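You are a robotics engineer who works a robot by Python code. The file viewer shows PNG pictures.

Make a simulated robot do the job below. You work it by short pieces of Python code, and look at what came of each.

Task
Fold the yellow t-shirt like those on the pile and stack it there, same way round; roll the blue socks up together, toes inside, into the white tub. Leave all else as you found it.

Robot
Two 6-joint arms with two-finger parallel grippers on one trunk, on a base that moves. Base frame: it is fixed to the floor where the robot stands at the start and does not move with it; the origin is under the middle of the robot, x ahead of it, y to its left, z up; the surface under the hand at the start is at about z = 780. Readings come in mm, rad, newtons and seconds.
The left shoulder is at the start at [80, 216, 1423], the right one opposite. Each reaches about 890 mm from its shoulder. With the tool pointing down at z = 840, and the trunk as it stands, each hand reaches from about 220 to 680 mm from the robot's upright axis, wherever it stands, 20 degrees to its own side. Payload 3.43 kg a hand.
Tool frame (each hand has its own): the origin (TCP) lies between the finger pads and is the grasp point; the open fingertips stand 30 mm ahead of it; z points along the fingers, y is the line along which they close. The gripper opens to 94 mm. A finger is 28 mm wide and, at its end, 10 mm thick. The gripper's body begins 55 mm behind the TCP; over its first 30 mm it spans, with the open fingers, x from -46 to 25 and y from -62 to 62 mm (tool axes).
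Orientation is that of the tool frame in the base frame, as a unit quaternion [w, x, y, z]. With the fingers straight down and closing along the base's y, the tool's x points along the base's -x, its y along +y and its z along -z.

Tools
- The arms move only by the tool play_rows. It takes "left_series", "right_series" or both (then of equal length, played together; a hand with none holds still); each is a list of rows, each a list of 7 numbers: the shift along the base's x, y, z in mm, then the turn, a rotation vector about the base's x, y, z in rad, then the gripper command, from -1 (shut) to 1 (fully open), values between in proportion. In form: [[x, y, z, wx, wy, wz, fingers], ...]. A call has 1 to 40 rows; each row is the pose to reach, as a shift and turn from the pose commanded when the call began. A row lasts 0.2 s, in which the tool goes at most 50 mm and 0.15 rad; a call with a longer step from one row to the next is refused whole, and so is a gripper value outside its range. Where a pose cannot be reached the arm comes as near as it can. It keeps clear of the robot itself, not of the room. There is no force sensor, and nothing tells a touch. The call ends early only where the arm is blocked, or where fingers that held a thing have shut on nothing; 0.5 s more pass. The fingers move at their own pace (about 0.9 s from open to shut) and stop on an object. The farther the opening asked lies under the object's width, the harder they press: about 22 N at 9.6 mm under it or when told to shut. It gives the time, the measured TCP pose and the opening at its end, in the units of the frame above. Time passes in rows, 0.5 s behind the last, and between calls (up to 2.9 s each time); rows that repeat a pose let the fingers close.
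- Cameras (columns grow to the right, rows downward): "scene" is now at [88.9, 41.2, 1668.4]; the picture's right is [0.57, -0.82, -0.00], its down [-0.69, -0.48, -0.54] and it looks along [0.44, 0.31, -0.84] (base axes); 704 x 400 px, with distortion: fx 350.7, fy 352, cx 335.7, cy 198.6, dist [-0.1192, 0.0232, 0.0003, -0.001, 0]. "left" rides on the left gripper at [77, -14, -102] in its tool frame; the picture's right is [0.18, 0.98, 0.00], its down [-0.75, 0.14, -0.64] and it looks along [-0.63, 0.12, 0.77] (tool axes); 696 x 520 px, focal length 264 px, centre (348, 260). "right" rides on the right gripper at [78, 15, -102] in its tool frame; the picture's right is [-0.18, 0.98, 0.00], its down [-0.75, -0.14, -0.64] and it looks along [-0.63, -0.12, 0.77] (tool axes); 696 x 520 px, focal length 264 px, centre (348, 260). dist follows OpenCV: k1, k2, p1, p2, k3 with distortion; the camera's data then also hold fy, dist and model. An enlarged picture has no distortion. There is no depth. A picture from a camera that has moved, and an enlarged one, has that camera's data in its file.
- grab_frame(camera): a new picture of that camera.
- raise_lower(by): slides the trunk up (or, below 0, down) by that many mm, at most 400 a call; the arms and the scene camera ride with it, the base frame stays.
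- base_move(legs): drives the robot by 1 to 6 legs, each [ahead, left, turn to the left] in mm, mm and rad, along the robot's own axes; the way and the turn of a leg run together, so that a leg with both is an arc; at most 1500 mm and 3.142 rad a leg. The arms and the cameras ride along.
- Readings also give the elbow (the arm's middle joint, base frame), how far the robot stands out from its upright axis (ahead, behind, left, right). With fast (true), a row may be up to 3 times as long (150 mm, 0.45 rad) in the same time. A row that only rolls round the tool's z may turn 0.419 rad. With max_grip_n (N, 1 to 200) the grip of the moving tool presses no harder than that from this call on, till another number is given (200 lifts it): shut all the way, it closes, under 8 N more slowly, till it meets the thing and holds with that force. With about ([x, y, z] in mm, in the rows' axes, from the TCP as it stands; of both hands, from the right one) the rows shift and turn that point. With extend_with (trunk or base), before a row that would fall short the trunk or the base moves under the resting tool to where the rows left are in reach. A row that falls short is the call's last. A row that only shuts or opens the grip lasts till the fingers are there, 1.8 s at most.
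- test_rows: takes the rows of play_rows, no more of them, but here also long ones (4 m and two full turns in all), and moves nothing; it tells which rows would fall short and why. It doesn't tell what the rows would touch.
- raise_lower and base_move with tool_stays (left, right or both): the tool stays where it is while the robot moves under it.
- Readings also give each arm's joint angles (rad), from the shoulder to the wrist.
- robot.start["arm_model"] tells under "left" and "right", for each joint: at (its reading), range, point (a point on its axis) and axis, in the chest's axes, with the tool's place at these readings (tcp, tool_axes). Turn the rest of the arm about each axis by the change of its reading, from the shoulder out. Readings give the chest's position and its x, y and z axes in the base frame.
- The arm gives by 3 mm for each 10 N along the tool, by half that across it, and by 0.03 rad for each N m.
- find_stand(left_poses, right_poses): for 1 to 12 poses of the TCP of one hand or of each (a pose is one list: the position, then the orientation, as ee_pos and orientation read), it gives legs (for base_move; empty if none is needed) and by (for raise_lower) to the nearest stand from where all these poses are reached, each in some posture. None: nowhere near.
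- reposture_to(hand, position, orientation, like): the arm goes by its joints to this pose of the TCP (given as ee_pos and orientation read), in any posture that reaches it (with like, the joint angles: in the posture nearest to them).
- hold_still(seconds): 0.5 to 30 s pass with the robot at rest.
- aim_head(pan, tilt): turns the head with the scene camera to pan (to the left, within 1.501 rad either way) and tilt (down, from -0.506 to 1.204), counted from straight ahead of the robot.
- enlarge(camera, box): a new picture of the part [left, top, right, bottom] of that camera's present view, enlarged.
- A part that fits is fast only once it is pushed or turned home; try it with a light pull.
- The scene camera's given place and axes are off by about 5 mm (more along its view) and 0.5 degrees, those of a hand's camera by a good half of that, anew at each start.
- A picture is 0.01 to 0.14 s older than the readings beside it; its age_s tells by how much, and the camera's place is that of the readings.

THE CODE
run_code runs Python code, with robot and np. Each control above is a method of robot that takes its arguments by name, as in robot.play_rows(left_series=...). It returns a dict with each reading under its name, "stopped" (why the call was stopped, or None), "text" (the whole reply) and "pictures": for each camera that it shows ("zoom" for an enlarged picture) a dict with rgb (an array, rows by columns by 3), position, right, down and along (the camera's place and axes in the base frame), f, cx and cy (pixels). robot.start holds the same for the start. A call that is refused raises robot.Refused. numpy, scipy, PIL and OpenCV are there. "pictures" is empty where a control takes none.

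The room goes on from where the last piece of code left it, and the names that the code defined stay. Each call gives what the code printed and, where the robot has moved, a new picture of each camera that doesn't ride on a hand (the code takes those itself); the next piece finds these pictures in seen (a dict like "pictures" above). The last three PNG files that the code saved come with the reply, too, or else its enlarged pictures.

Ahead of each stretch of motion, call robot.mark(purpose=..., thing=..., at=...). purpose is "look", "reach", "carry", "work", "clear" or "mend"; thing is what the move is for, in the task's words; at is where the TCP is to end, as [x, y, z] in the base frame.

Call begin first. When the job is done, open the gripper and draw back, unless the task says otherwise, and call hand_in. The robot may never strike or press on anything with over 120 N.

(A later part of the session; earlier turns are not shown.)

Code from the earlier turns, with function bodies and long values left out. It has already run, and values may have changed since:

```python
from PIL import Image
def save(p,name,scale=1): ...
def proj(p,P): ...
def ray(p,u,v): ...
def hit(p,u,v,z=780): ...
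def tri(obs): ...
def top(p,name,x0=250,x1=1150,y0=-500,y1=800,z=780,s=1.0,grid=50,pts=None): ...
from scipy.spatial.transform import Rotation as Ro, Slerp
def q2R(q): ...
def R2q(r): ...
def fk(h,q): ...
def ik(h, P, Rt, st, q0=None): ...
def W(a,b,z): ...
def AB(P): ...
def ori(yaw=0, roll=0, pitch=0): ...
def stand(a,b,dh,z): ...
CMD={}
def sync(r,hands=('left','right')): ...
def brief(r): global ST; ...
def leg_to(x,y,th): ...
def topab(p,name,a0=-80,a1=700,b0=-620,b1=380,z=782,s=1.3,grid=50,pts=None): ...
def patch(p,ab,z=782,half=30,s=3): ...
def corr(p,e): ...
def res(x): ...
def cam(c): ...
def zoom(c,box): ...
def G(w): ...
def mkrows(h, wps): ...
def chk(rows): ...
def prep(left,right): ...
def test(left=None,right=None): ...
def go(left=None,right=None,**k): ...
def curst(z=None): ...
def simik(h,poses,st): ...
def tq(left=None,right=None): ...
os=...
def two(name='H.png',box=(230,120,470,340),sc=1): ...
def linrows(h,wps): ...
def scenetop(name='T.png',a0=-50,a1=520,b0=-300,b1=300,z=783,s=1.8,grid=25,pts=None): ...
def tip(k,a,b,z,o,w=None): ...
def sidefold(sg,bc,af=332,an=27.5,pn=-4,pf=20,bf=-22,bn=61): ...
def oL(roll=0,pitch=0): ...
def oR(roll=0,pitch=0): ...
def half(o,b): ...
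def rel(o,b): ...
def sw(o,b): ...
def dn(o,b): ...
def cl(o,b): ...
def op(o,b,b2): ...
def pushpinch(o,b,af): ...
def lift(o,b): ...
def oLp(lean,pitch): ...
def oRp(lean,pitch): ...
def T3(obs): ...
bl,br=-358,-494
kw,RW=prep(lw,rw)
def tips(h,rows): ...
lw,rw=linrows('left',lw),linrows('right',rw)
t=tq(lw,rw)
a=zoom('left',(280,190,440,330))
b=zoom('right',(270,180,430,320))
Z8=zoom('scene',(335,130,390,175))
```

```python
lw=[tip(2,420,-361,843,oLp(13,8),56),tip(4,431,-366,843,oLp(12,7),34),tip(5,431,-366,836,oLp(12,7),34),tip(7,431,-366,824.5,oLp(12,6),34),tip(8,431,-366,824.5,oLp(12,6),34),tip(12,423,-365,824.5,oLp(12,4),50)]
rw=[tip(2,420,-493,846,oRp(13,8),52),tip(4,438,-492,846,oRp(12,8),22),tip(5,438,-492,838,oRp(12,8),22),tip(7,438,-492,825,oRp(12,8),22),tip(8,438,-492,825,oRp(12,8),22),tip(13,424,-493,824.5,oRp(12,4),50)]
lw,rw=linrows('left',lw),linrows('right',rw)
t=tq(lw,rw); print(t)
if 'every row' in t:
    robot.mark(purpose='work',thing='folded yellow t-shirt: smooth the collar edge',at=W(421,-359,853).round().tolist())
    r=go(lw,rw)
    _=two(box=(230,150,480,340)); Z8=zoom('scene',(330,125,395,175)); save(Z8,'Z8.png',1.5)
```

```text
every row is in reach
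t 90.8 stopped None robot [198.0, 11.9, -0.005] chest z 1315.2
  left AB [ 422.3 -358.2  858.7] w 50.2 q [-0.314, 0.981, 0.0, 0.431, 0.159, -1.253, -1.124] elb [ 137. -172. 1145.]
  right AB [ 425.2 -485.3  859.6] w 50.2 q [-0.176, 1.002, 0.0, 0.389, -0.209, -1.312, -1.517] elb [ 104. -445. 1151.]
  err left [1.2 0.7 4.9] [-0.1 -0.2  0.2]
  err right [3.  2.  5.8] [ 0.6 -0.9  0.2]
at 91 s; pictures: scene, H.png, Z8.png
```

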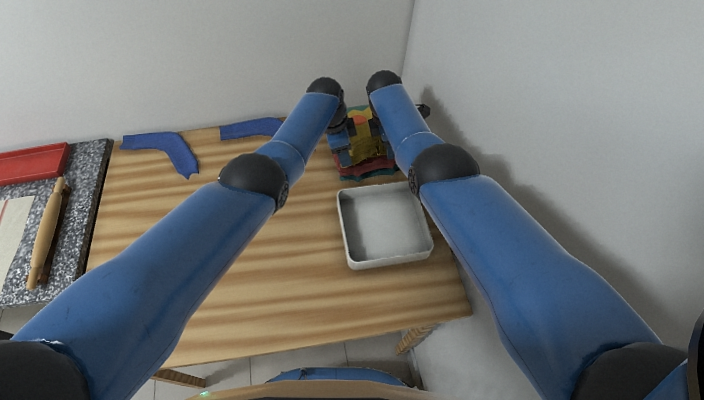

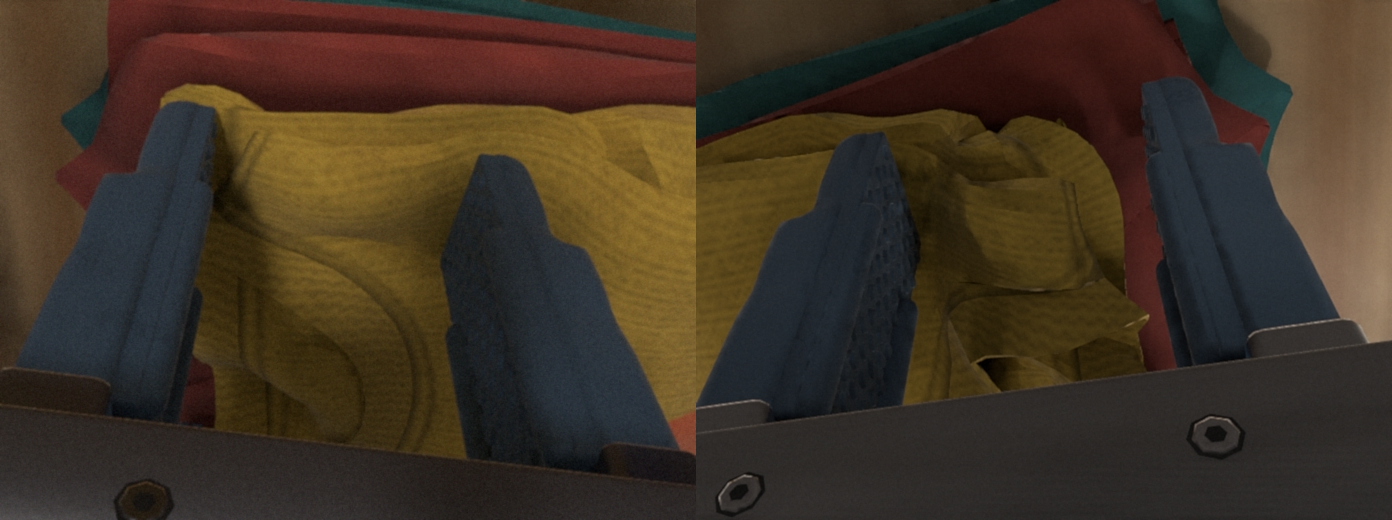

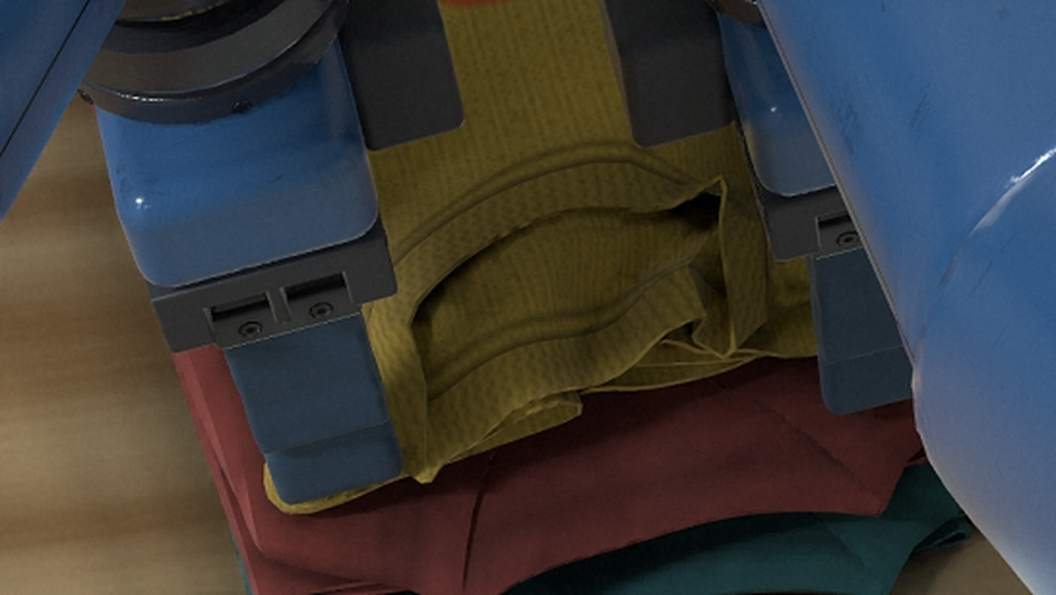

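```python
lw=[tip(2,423.5,-365,827,oLp(12,4),50)]
rw=[tip(2,424,-493,848,oRp(12,4),50),tip(4,400,-490,848,oRp(11,1),50),tip(7,400,-490,826.5,oRp(11,1),50),tip(8,399,-490,826,oRp(11,1),50),tip(12,378,-491,825,oRp(11,1),50)]
lw,rw=linrows('left',lw),linrows('right',rw)
t=tq(lw,rw); print(t)
if 'every row' in t:
    robot.mark(purpose='work',thing='folded yellow t-shirt: smooth the right shoulder',at=W(377,-485,855).round().tolist())
    r=go(lw,rw)
    _=two(box=(200,150,480,340)); Z8=zoom('scene',(330,125,395,175)); save(Z8,'Z8.png',1.5)
```

```text
every row is in reach
t 93.7 stopped None robot [198.0, 11.9, -0.005] chest z 1315.1
  left AB [ 421.6 -357.8  858.9] w 49.4 q [-0.314, 0.955, 0.0, 0.487, 0.155, -1.279, -1.119] elb [ 133. -170. 1136.]
  right AB [ 379.4 -484.   859.2] w 50.8 q [-0.176, 0.756, 0.0, 0.878, -0.192, -1.597, -1.578] elb [  53. -446. 1077.]
  err left [0.  1.  2.6] [ 0.  -0.4  0.3]
  err right [1.7 1.6 4.8] [ 0.2 -1.1  0.1]
at 95 s; pictures: scene, H.png, Z8.png
```

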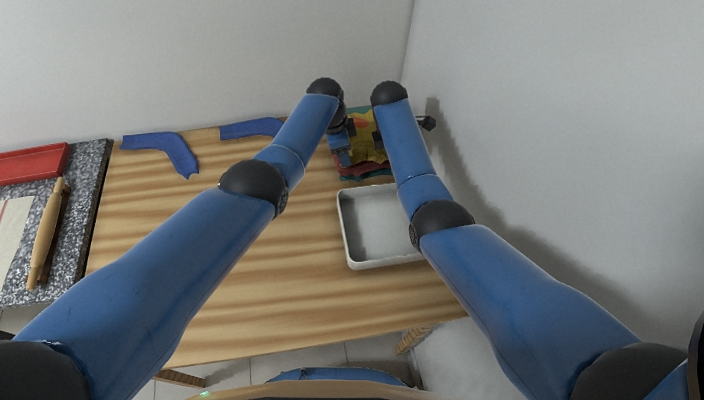

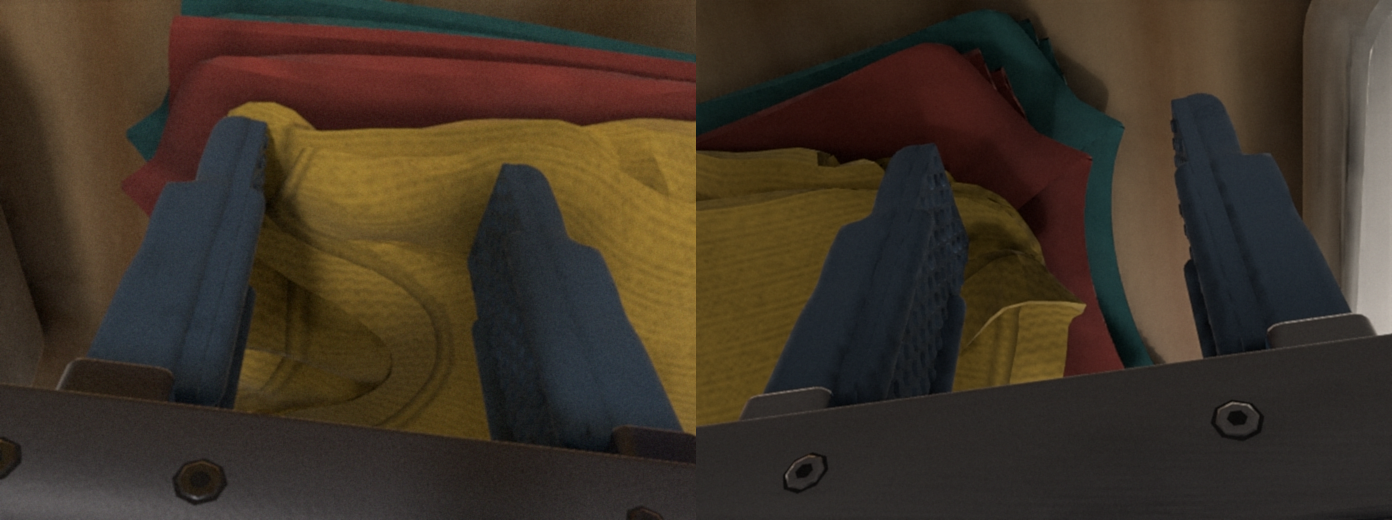

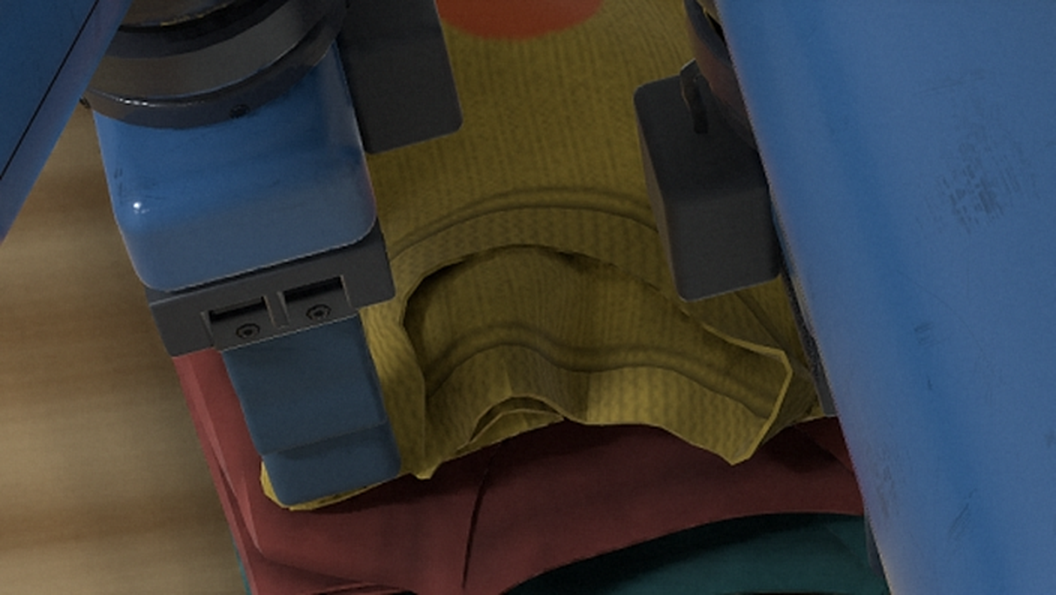

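```python
lw=[tip(3,421,-360,868,oLp(12,6),50),tip(8,380,-230,920,ori(-55,-8,14),48),tip(14,330,-60,930,ori(-14,0,20),46)]
rw=[tip(3,377,-488,868,oRp(11,4),50),tip(8,280,-450,915,ori(52,-6,14),48),tip(14,170,-420,925,ori(8,0,20),46)]
kw,RW=prep(lw,rw); print({h:chk(v) for h,v in RW.items()})
t=tq(lw,rw); print(t)
if 'every row' in t:
    robot.mark(purpose='clear',thing='folded yellow t-shirt on the pile',at=lw[-1][1].round().tolist())
    r=go(lw,rw)
    Z8=zoom('scene',(310,90,420,190)); save(Z8,'Z8.png',1.8)
    topab(Z8,'T.png',350,660,-580,-290,825,3,25)
    L3=cam('left');R3=cam('right'); Image.fromarray(np.hstack([L3['rgb'],R3['rgb']]).astype(np.uint8)).save('H.png')
```

```text
{'left': (np.float64(36.0), np.float64(0.16)), 'right': (np.float64(29.0), np.float64(0.185))}
every row is in reach
Traceback (most recent call last):
  File "code54", line 7, in <module>
    r=go(lw,rw)
  File "code11", line 35, in go
    r=robot.play_rows(**kw,**k)
Refused: row 6 steps farther than a row can; nothing moved
at 98 s; pictures: scene
```

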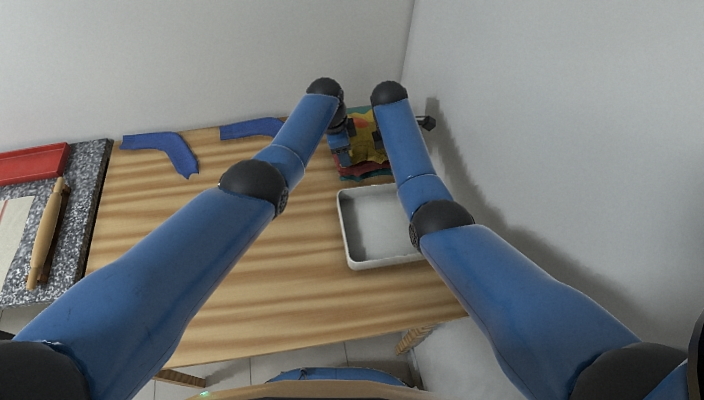

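```python
def auto(lw,rw,maxd=48,maxa=.145):
    f=1.0
    while True:
        sc=lambda w: None if w is None else [(int(round(x[0]*f)),)+tuple(x[1:]) for x in w]
        l,r_=sc(lw),sc(rw); kw,RW=prep(l,r_)
        if all(chk(v)[0]<=maxd and chk(v)[1]<=maxa for v in RW.values()): return l,r_
        f+=.05
def run(lw,rw,purpose,thing,lin=False,**k):
    at=(lw if lw is not None else rw)[-1][1].round().tolist()
    if lin: lw=None if lw is None else linrows('left',lw); rw=None if rw is None else linrows('right',rw)
    else: lw,rw=auto(lw,rw)
    kw,RW=prep(lw,rw); t=robot.test_rows(**kw)['text']
    if 'every row' not in t: print('NOT RUN:',t[:600]); return None
    robot.mark(purpose=purpose,thing=thing,at=at)
    return go(lw,rw,**k)
lw=[tip(3,420,-358,868,oLp(12,6),50),tip(7,390,-290,915,ori(-70,-10,14),48)]
rw=[tip(3,375,-488,868,oRp(11,4),50),tip(7,300,-470,915,ori(70,-8,14),48)]
r=run(lw,rw,'clear','folded yellow t-shirt on the pile')
Z8=zoom('scene',(310,90,420,190)); save(Z8,'Z8.png',1.8)
L3=cam('left');R3=cam('right'); save(zoom('left',(200,150,560,360)),'L.png',1.5); save(zoom('right',(100,100,460,330)),'R.png',1.5)
```

```text
t 101.9 stopped None robot [197.9, 11.9, -0.005] chest z 1315.2
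  left AB [ 382.1 -283.9  945. ] w 49.7 q [-0.267, 0.585, 0.0, 1.445, 0.056, -1.737, -0.787] elb [  61. -119. 1034.]
  right AB [ 292.4 -465.   944.9] w 50.2 q [-0.194, 0.414, 0.0, 1.738, -0.152, -1.906, -1.251] elb [ -43. -443.  998.]
  err left [-0.9  0.8  1.3] [ 0.1  0.  -0.1]
  err right [-0.6  0.8  1.1] [ 0.1 -0.2 -0.1]
at 102 s; pictures: scene, Z8.png, L.png, R.png
```

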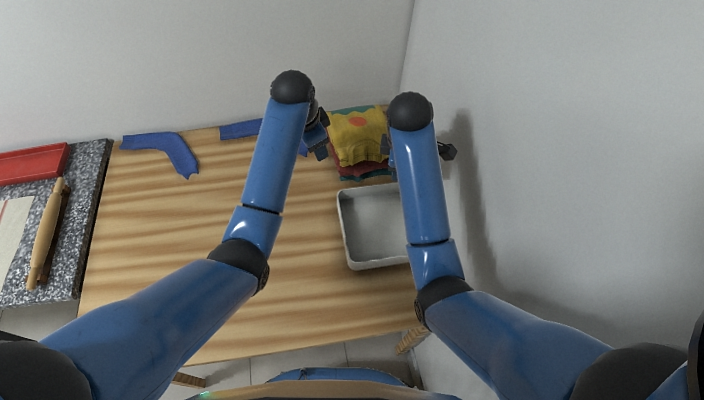

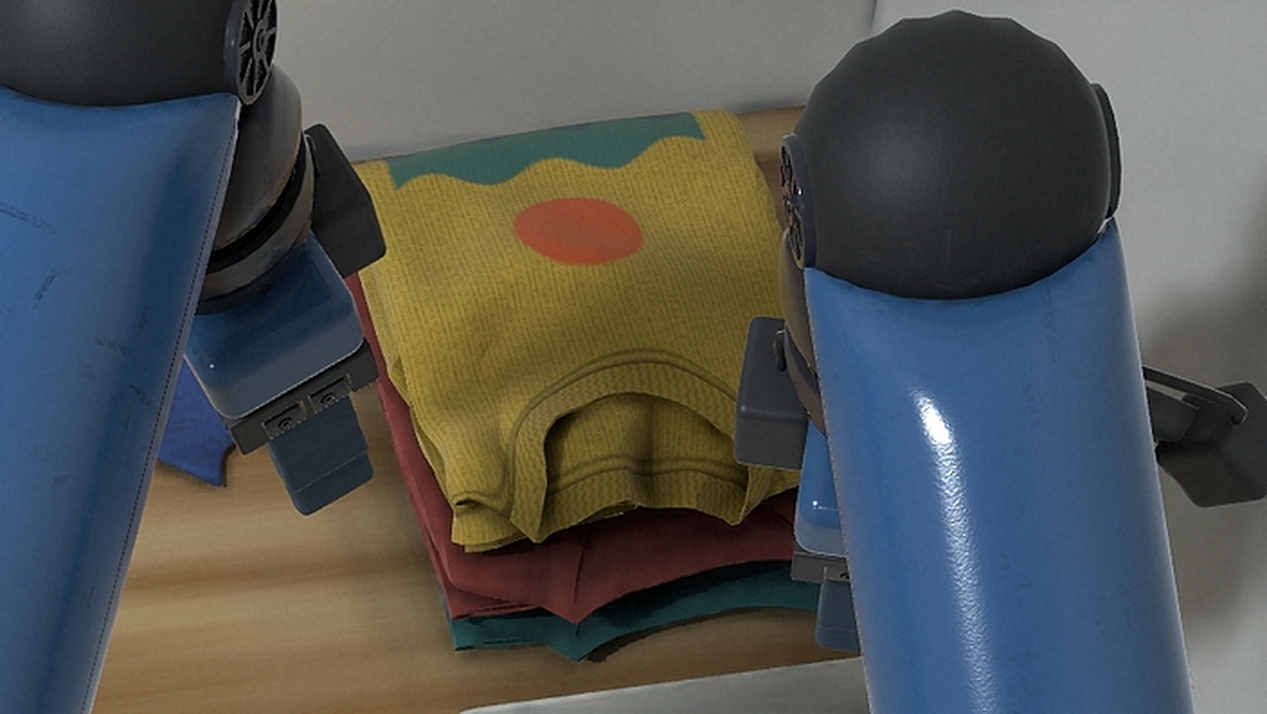

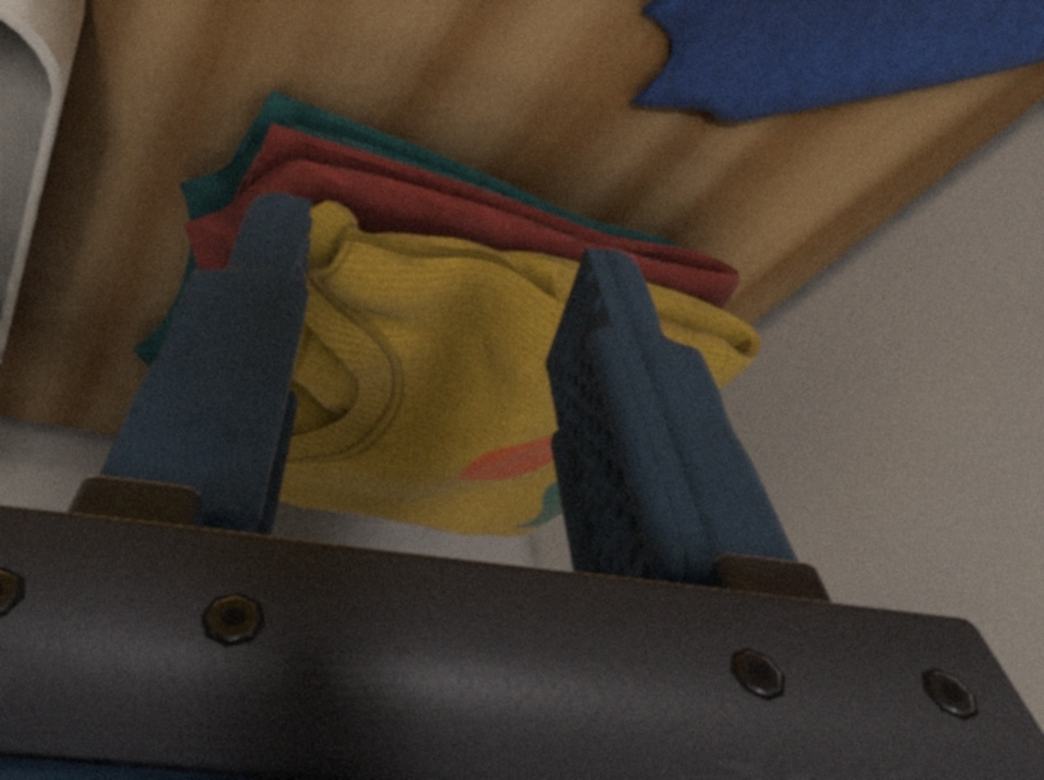

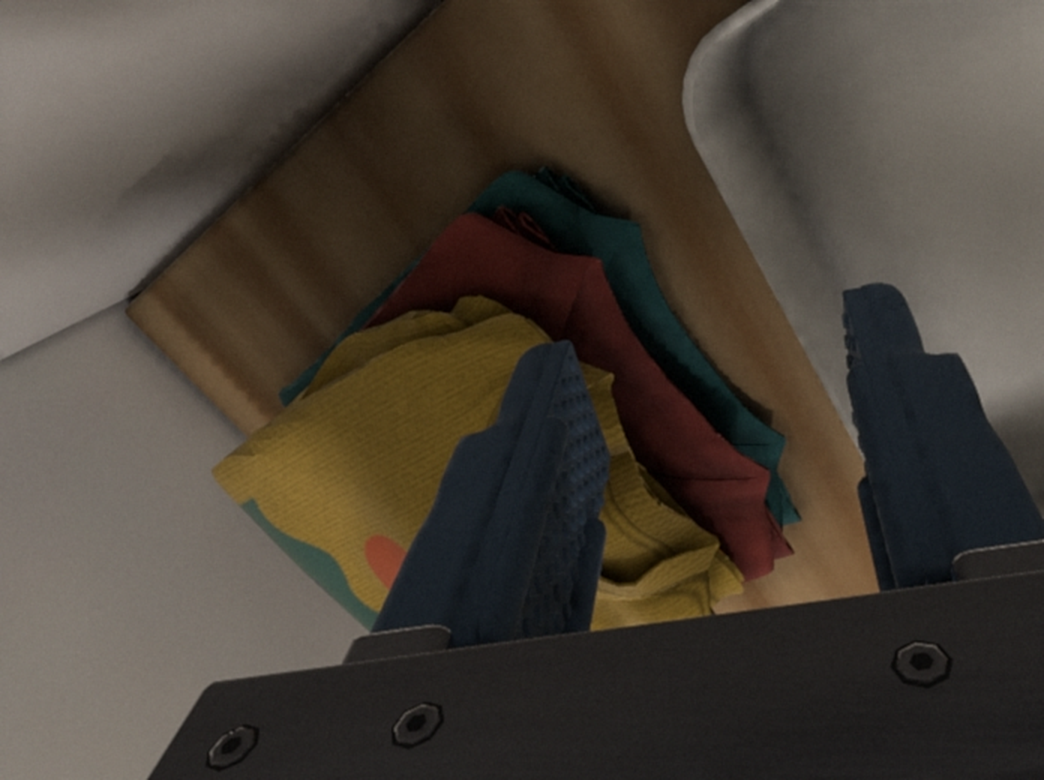

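```python
ZLa=zoom('left',(200,150,560,360)); ZRa=zoom('right',(100,100,460,330))
def T4(obs):
    X,e=tri([(p,u/s,v/s) for p,s,u,v in obs]); return AB(X).round(1),np.round(np.abs(e).max(),1)
print('sun',T4([(Z8,1.8,578,231),(ZLa,1.5,520,457),(ZRa,1.5,388,568)]))
print('far R',T4([(Z8,1.8,728,111),(ZRa,1.5,214,470)]))
print('neckR',T4([(Z8,1.8,737,525),(ZRa,1.5,610,376)]))
print('neckL',T4([(Z8,1.8,540,541),(ZRa,1.5,719,541)]))
print('neck front',T4([(Z8,1.8,640,394),(ZLa,1.5,356,385)]))
print('hemL',T4([(Z8,1.8,466,551),(ZRa,1.5,744,585)]))
topab(Z8,'t1.png',350,660,-580,-290,828,2.4,25); topab(ZRa,'t2.png',350,660,-580,-290,826,2.4,25)
Image.fromarray(np.hstack([np.array(Image.open('t1.png')),np.array(Image.open('t2.png'))])).save('TT.png'); os.remove('t1.png'); os.remove('t2.png')
```

```text
sun (array([ 523.7, -423.4,  849.6]), np.float64(6.0))
far R (array([ 580.4, -496.2,  843.8]), np.float64(0.3))
neckR (array([ 385. , -454. ,  824.4]), np.float64(2.5))
neckL (array([ 384.7, -378. ,  829.9]), np.float64(0.7))
neck front (array([ 448.7, -430.8,  827.1]), np.float64(1.7))
hemL (array([ 389.7, -350.8,  824.9]), np.float64(2.0))
at 102 s; pictures: TT.png
```

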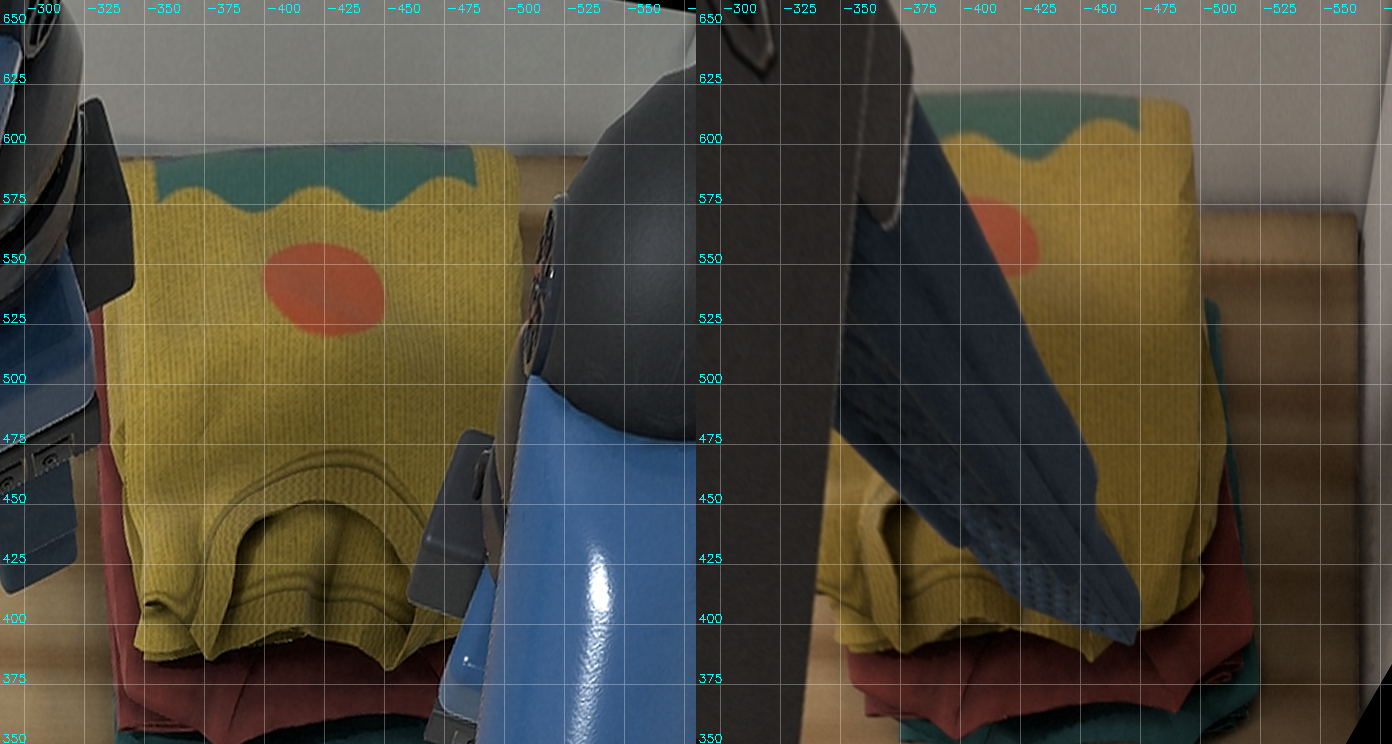

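```python
st=stand(-255,40,0,1210)
for p in (30,36,40):
    print('pitch',p)
    simik('left',[(w[1],w[2]) for w in [tip(0,622,262,790,ori(0,0,p))]],st)
    simik('right',[(w[1],w[2]) for w in [tip(0,608,-48,790,ori(0,0,p))]],st)
simik('left',[(w[1],w[2]) for w in [tip(0,400,150,783,ori(0,0,8)),tip(0,400,150,783,ori(0,0,0))]],st)
simik('right',[(w[1],w[2]) for w in [tip(0,400,150,783,ori(0,0,8)),tip(0,350,100,783,ori(0,0,0)),tip(0,220,-420,800,ori(0,0,0))]],st)
s_=stand(-257,36,0,0); leg=leg_to(*s_[:3]); print(leg)
robot.mark(purpose='reach',thing='blue socks: cuffs',at=W(605,262,812).round().tolist())
r=robot.base_move(legs=[leg]); brief(r); sync(r); print(r['stands out'],AB(r['chest position']))
Z9=scenetop('T.png',a0=380,a1=700,b0=-560,b1=340,z=785,s=1.55)
L3=cam('left');R3=cam('right'); Image.fromarray(np.hstack([L3['rgb'],R3['rgb']]).astype(np.uint8)).save('H.png')
```

```text
pitch 30
   left [607. 262. 816.] e 24.7 [ 0.01  1.15  0.22  0.01 -0.77 -0.01] elb [ 170.  259. 1095.] wr [473. 262. 993.]
   right [593. -48. 816.] e 23.1 [-0.19  1.15  0.22 -0.12 -0.79  0.24] elb [ 164. -111. 1095.] wr [462. -55. 993.]
pitch 36
   left [604. 262. 814.] e 12.4 [ 0.01  1.13  0.22  0.01 -0.69 -0.01] elb [ 168.  259. 1088.] wr [469. 262. 980.]
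   right [590. -48. 814.] e 11.1 [-0.19  1.13  0.22 -0.17 -0.7   0.28] elb [ 161. -110. 1088.] wr [457. -51. 980.]
pitch 40
   left [603. 262. 813.] e 4.9 [ 0.01  1.11  0.22  0.01 -0.62 -0.02] elb [ 166.  259. 1082.] wr [465. 262. 970.]
   right [589. -48. 813.] e 3.8 [-0.2   1.11  0.22 -0.21 -0.64  0.32] elb [ 159. -108. 1082.] wr [453. -49. 970.]
   left [396. 150. 813.] e 0.0 [-0.19  0.63  1.3  -0.03 -1.79  0.18] elb [ 63. 209. 938.] wr [ 367.  150. 1016.]
   left [400. 150. 813.] e 0.0 [-0.18  0.73  1.12  0.   -1.85  0.18] elb [ 90. 207. 965.] wr [ 400.  150. 1018.]
   right [396. 150. 813.] e 0.0 [-0.54  0.93  0.73 -0.07 -1.54  0.54] elb [  93.  -14. 1024.] wr [ 367.  150. 1016.]
   right [350. 100. 813.] e 0.0 [-0.48  0.76  1.07  0.   -1.83  0.48] elb [ 70. -47. 973.] wr [ 350.  100. 1018.]
   right [ 220. -420.  830.] e 29.3 [ 0.55  0.35  1.77 -0.   -2.01 -0.55] elb [ -40. -259.  883.] wr [ 207. -412. 1017.]
[-13.23132943389286, 254.463685494089, 0.17255160819145562]
t 104.5 stopped None robot [166.5, 265.5, 0.162] chest z 1315.2
  left AB [393.7  82.9 944.6] w 49.7 q [-0.267, 0.585, 0.0, 1.445, 0.056, -1.737, -0.787] elb [  50.  190. 1034.]
  right AB [ 335.6 -110.9  944.4] w 50.2 q [-0.194, 0.412, 0.0, 1.74, -0.152, -1.906, -1.253] elb [   1. -146.  998.]
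[690.0, 380.0, 350.0, 340.0] [-253.5794   37.0074 1315.2   ]
at 104 s; pictures: scene, T.png, H.png
```

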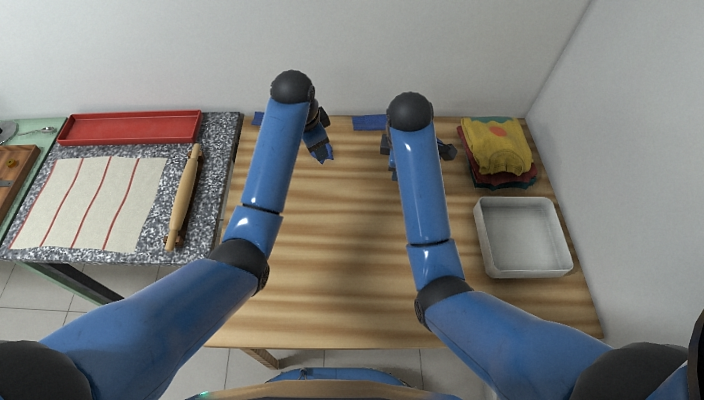

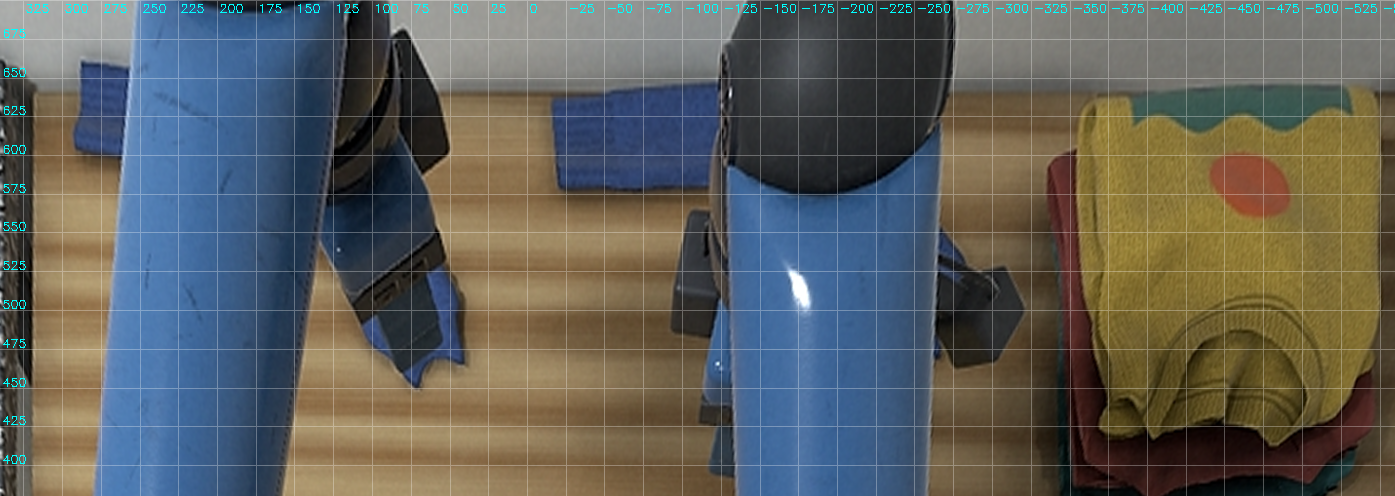

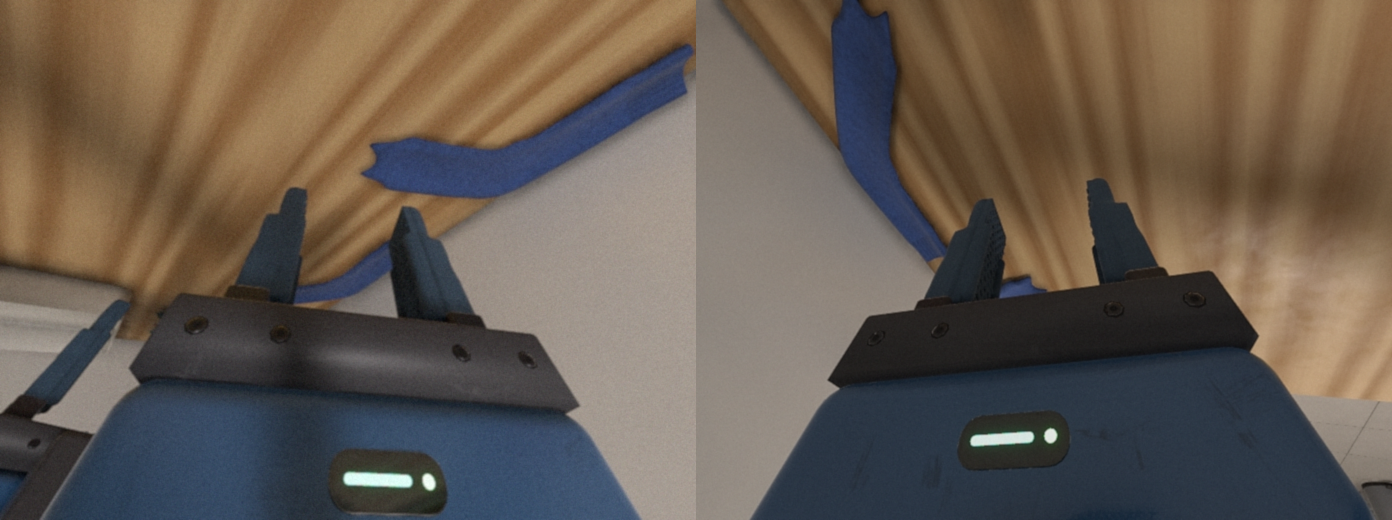

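```python
dz=128
lw=[tip(7,520,180,925,ori(-35,-4,30),46),tip(14,626,252,815+dz,ori(0,0,45),46)]
rw=[tip(7,480,-85,925,ori(35,-3,30),46),tip(14,612,-53,815+dz,ori(0,0,45),46)]
st=curst(1315-dz)
simik('left',[(w[1],w[2]) for w in [tip(0,627,252,792,ori(0,0,45))]],st)
simik('right',[(w[1],w[2]) for w in [tip(0,613,-53,792,ori(0,0,45))]],st)
r=run(lw,rw,'reach','blue socks: cuffs')
if r:
    r=robot.raise_lower(by=-dz); brief(r); sync(r)
    _=two(box=(130,60,570,360))
    topab(cam('left'),'t1.png',540,680,190,320,784,4.5,10); topab(cam('right'),'t2.png',540,680,-120,10,784,4.5,10)
    Image.fromarray(np.hstack([np.array(Image.open('t1.png')),np.array(Image.open('t2.png'))])).save('TT.png'); os.remove('t1.png'); os.remove('t2.png')
```

```text
left [606. 252. 813.] e 0.0 [ 0.    0.96  0.56 -0.   -0.74  0.  ] elb [ 145.  252. 1010.] wr [461. 252. 958.]
   right [592. -53. 813.] e 0.0 [-0.2   0.97  0.55 -0.21 -0.75  0.29] elb [ 138. -116. 1011.] wr [447. -53. 958.]
t 107.7 stopped None robot [166.6, 265.3, 0.162] chest z 1315.1
  left AB [604.9 252.4 964.2] w 46.7 q [0.003, 0.932, 0.0, 0.695, -0.005, -0.843, 0.003] elb [ 140.  252. 1129.]
  right AB [591.6 -53.5 963.9] w 47.0 q [-0.204, 0.937, 0.0, 0.682, -0.19, -0.85, 0.264] elb [ 133. -117. 1131.]
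  err left [ 0.   0.4 -0. ] [0.1 0.2 0. ]
  err right [ 0.8 -0.4 -0.3] [-0.2 -0.1  0.2]
t 109.8 stopped None robot [166.6, 265.3, 0.162] chest z 1187.7
  left AB [604.8 251.6 837.2] w 46.7 q [0.003, 0.935, 0.0, 0.688, -0.005, -0.84, 0.002] elb [ 140.  252. 1003.]
  right AB [590.8 -53.7 836.7] w 47.0 q [-0.204, 0.937, 0.0, 0.682, -0.19, -0.85, 0.262] elb [ 133. -117. 1003.]
at 110 s; pictures: scene, H.png, TT.png
```

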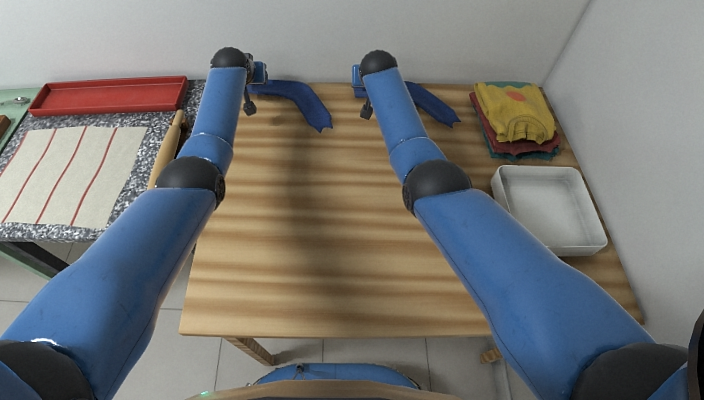

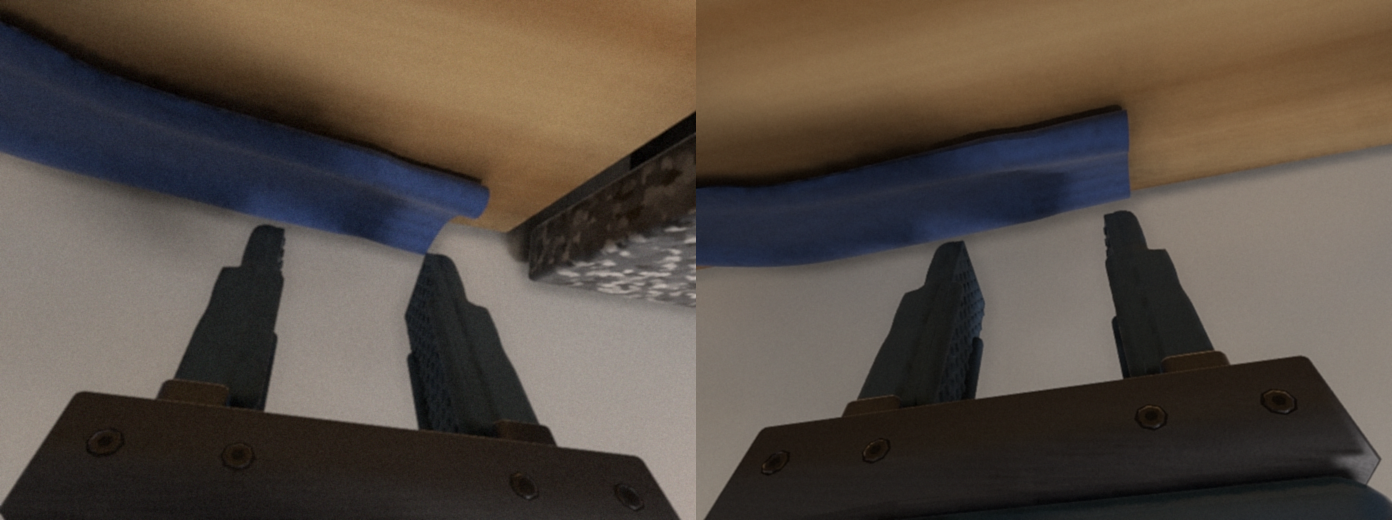

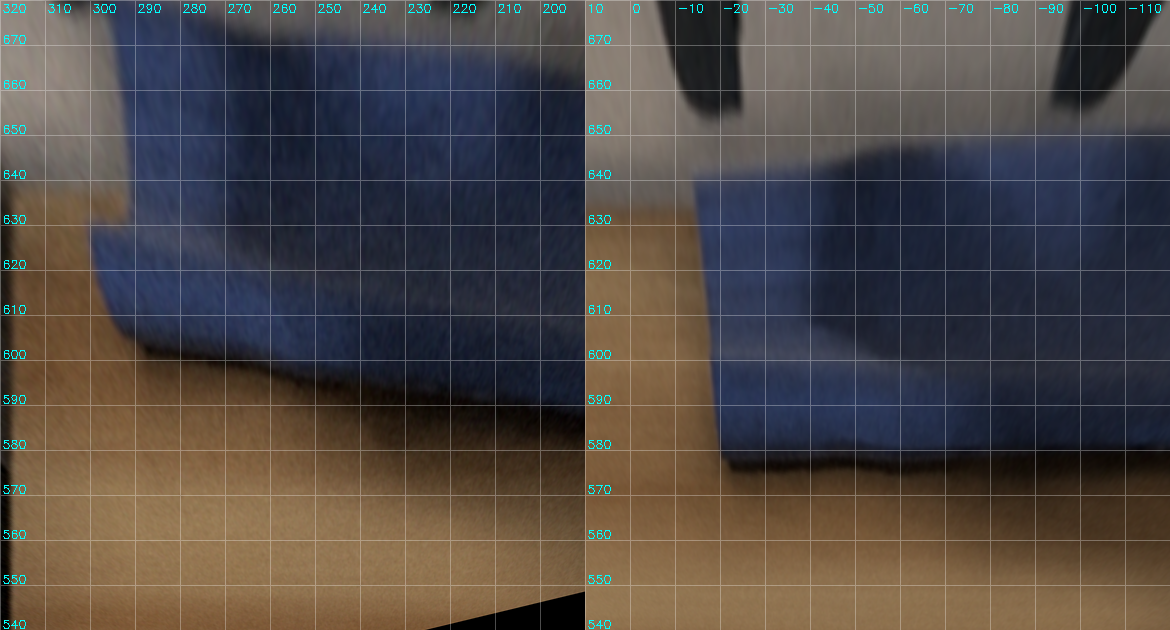

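```python
lw=[tip(4,627,251,791.5,ori(0,0,45),46)]; rw=[tip(4,613,-53,791.5,ori(0,0,45),46)]
r=run(lw,rw,'reach','blue socks: cuffs'); _=two(box=(190,110,510,340))
```

```text
t 111.7 stopped None robot [166.5, 265.3, 0.162] chest z 1187.7
  left AB [605.4 250.6 813.4] w 45.6 q [0.003, 0.958, 0.0, 0.565, 0.002, -0.74, 0.002] elb [ 146.  252. 1010.]
  right AB [591.5 -53.3 813.6] w 45.9 q [-0.206, 0.965, 0.0, 0.552, -0.208, -0.754, 0.302] elb [ 138. -116. 1012.]
  err left [-0.3 -0.5  0.7] [-0.1  0.  -0.1]
  err right [-0.2 -0.3  0.9] [ 0.2  0.1 -0.3]
at 112 s; pictures: scene, H.png
```

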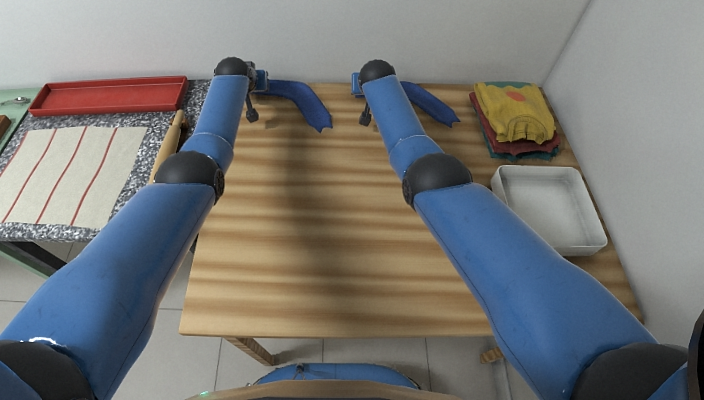

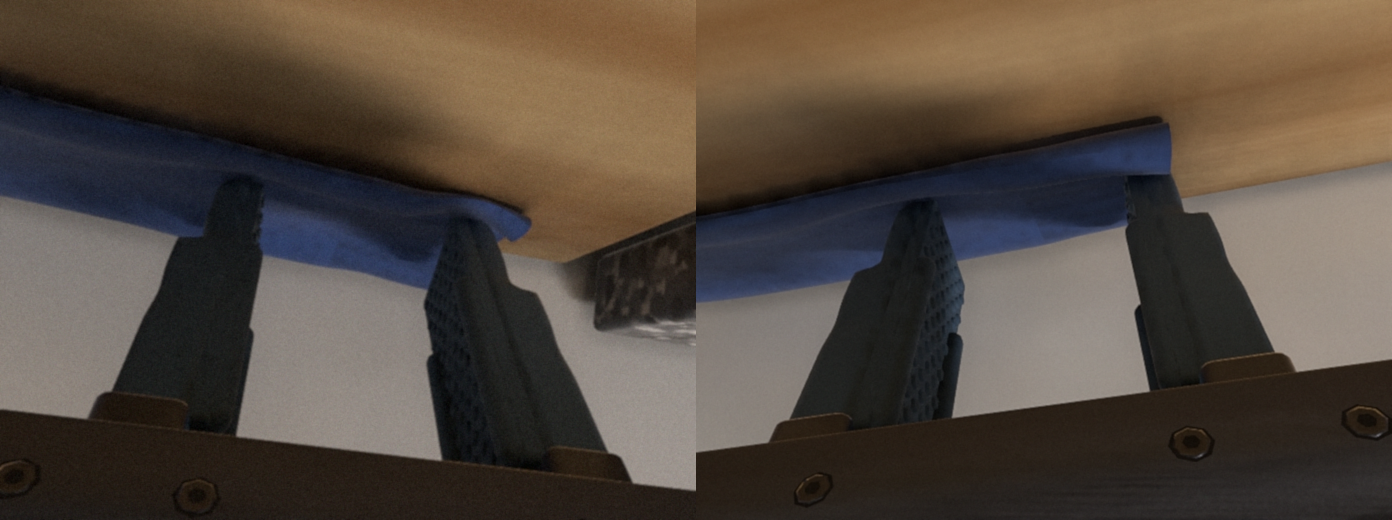

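```python
o45=ori(0,0,45)
lw=[tip(1,627,251,790.8,o45,39),tip(6,627,251,790.8,o45,0),tip(7,627,251,790.8,o45,0)]
rw=[tip(1,613,-53,791,o45,39),tip(6,613,-53,791,o45,0),tip(7,613,-53,791,o45,0)]
r=run(lw,rw,'work','blue socks: pinch the cuffs',lin=True); _=two(box=(190,110,510,340))
```

```text
t 124.4 stopped None robot [166.5, 265.3, 0.162] chest z 1187.7
  left AB [605.4 250.1 813.3] w 4.9 q [0.002, 0.962, 0.0, 0.559, -0.003, -0.737, 0.005] elb [ 145.  251. 1011.]
  right AB [591.1 -53.5 813.6] w 3.8 q [-0.206, 0.965, 0.0, 0.553, -0.209, -0.754, 0.302] elb [ 138. -116. 1012.]
  err left [-0.2 -0.9  1.3] [-0.   0.   0.1]
  err right [-0.6 -0.6  1.4] [ 0.1  0.1 -0.2]
at 124 s; pictures: scene, H.png
```

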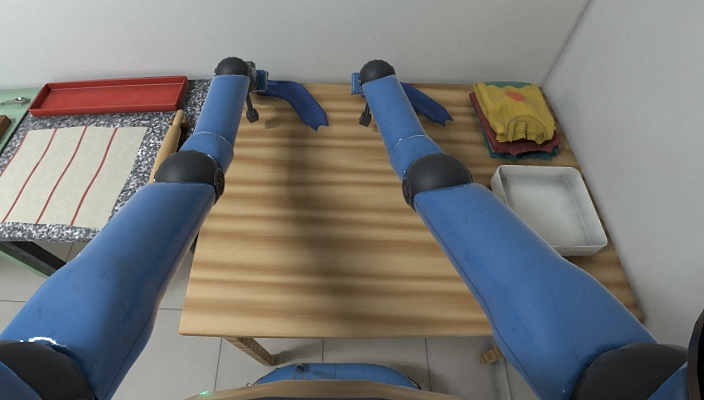

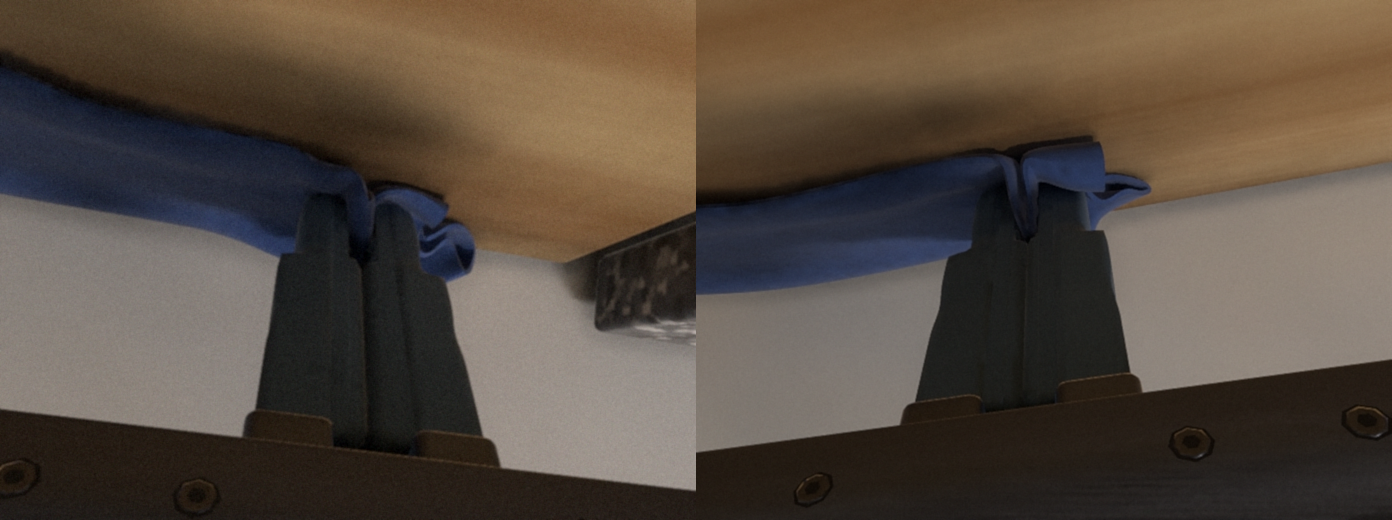

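```python
robot.mark(purpose='carry',thing='blue socks: to the middle of the table',at=W(327,112,816).round().tolist())
r=robot.raise_lower(by=135); brief(r); sync(r)
if min(r['left_width'],r['right_width'])>2:
    lw=[tip(5,555,170,1035,o45),tip(10,430,20,1075,o45),tip(15,325,-60,1065,o45)]
    rw=[tip(5,555,-130,1035,o45),tip(10,450,-215,1075,o45),tip(15,370,-245,1075,o45)]
    r=run(lw,rw,'carry','blue socks: to the middle of the table')
    L3=cam('left');R3=cam('right'); Image.fromarray(np.hstack([L3['rgb'],R3['rgb']]).astype(np.uint8)).save('H.png'); Zc=zoom('scene',(280,100,560,300)); save(Zc,'Zc.png',1.6)
```

```text
t 126.7 stopped None robot [166.5, 265.3, 0.162] chest z 1321.4
  left AB [606.3 250.9 945. ] w 4.9 q [0.003, 0.965, 0.0, 0.55, -0.002, -0.735, 0.003] elb [ 147.  252. 1146.]
  right AB [592.1 -52.9 946. ] w 3.8 q [-0.206, 0.969, 0.0, 0.548, -0.209, -0.754, 0.302] elb [ 138. -115. 1147.]
t 131.2 stopped None robot [166.5, 265.3, 0.162] chest z 1321.4
  left AB [ 303.   -59.2 1087.2] w 4.9 q [-0.749, 0.513, 0.0, 1.881, -0.513, -1.737, 0.494] elb [ -20.  107. 1024.]
  right AB [ 348.2 -245.5 1097. ] w 3.8 q [0.168, 0.396, 0.0, 2.145, 0.122, -1.763, -0.094] elb [  -3. -209. 1002.]
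  err left [-0.9  0.7  1. ] [-0.2 -0.2 -0. ]
  err right [-0.5 -0.6  0.8] [ 0.1  0.1 -0.2]
at 132 s; pictures: scene, H.png, Zc.png
```

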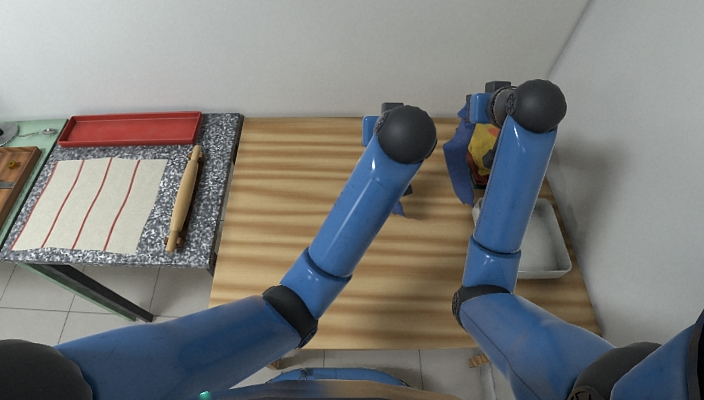

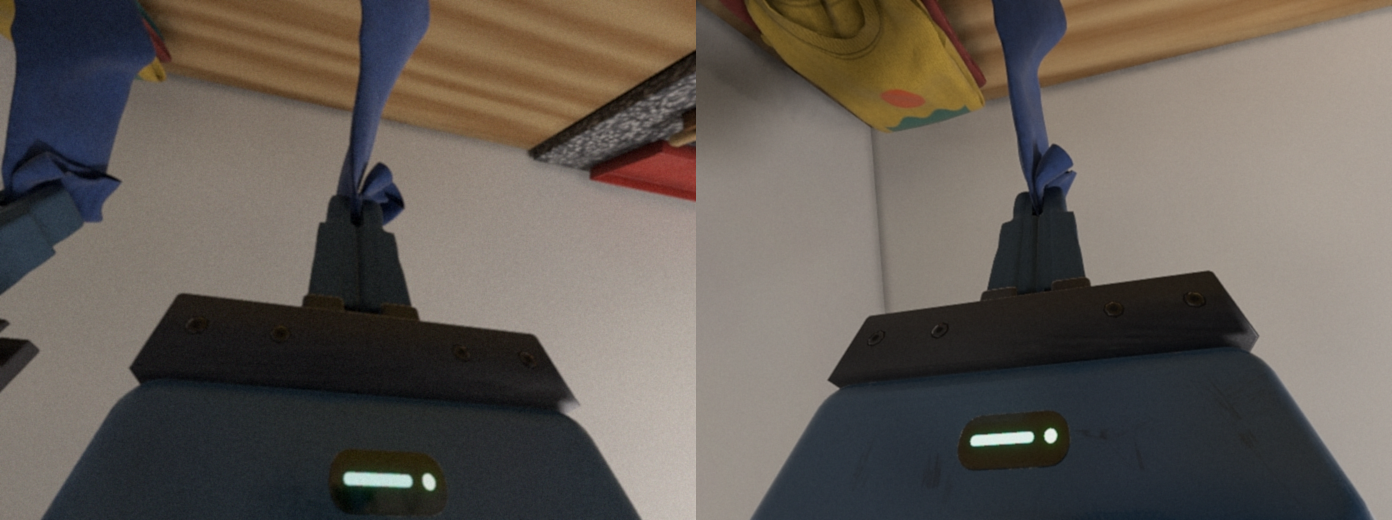

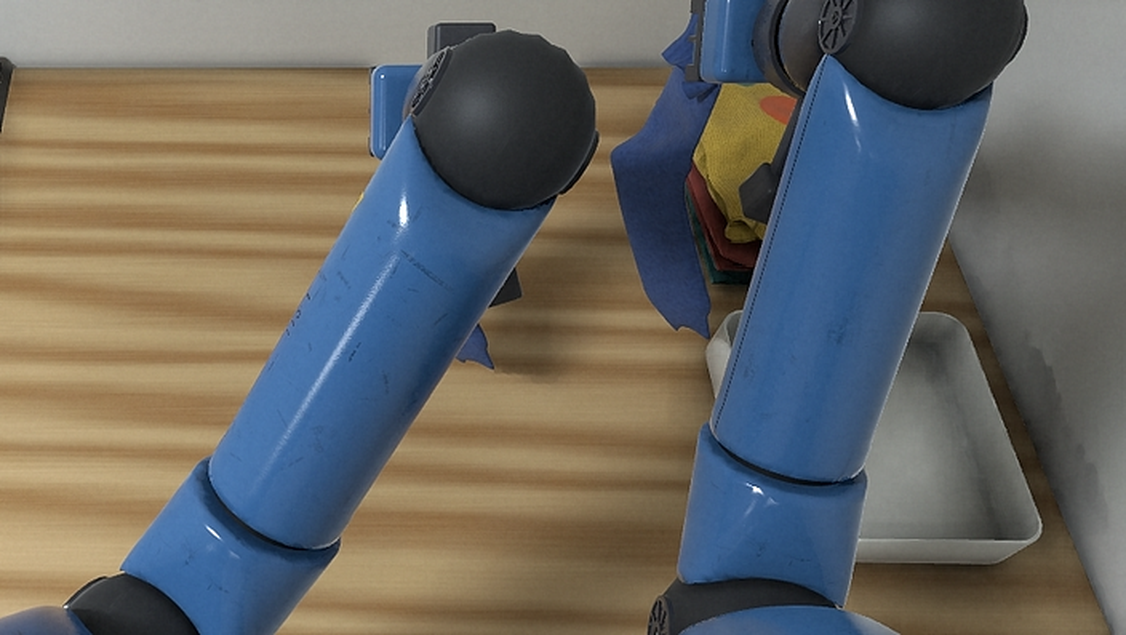

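```python
print([AB(hit(Zc,493/1.6,368/1.6,z)).round() for z in (785,800,820)],[AB(hit(Zc,692/1.6,333/1.6,z)).round() for z in (785,800,820)])
lw=[tip(4,335,-30,985,o45),tip(8,352,25,895,o45),tip(12,358,80,825,o45),tip(15,358,112,800,o45),tip(17,358,122,794,o45)]
r=run(lw,None,'carry','blue sock: lay flat in the middle')
L3=cam('left');R3=cam('right'); Image.fromarray(np.hstack([L3['rgb'],R3['rgb']]).astype(np.uint8)).save('H.png'); Z=scenetop(a0=120,a1=480,b0=-250,b1=250,s=2)
```

```text
[array([ 285., -139.,  785.]), array([ 277., -136.,  800.]), array([ 265., -131.,  820.])] [array([ 320., -316.,  785.]), array([ 310., -309.,  800.]), array([ 298., -300.,  820.])]
t 137.1 stopped None robot [166.5, 265.3, 0.162] chest z 1321.4
  left AB [335.8 122.7 816.5] w 4.9 q [-0.335, 0.079, 0.0, 1.602, -0.295, -0.942, 0.422] elb [-111.  230.  963.]
  right AB [ 348.4 -245.4 1096.9] w 3.8 q [0.168, 0.396, 0.0, 2.145, 0.122, -1.763, -0.094] elb [  -3. -209. 1002.]
  err left [-1.1  0.5  1.3] [-0.1 -0.2  0. ]
at 137 s; pictures: scene, H.png, T.png
```

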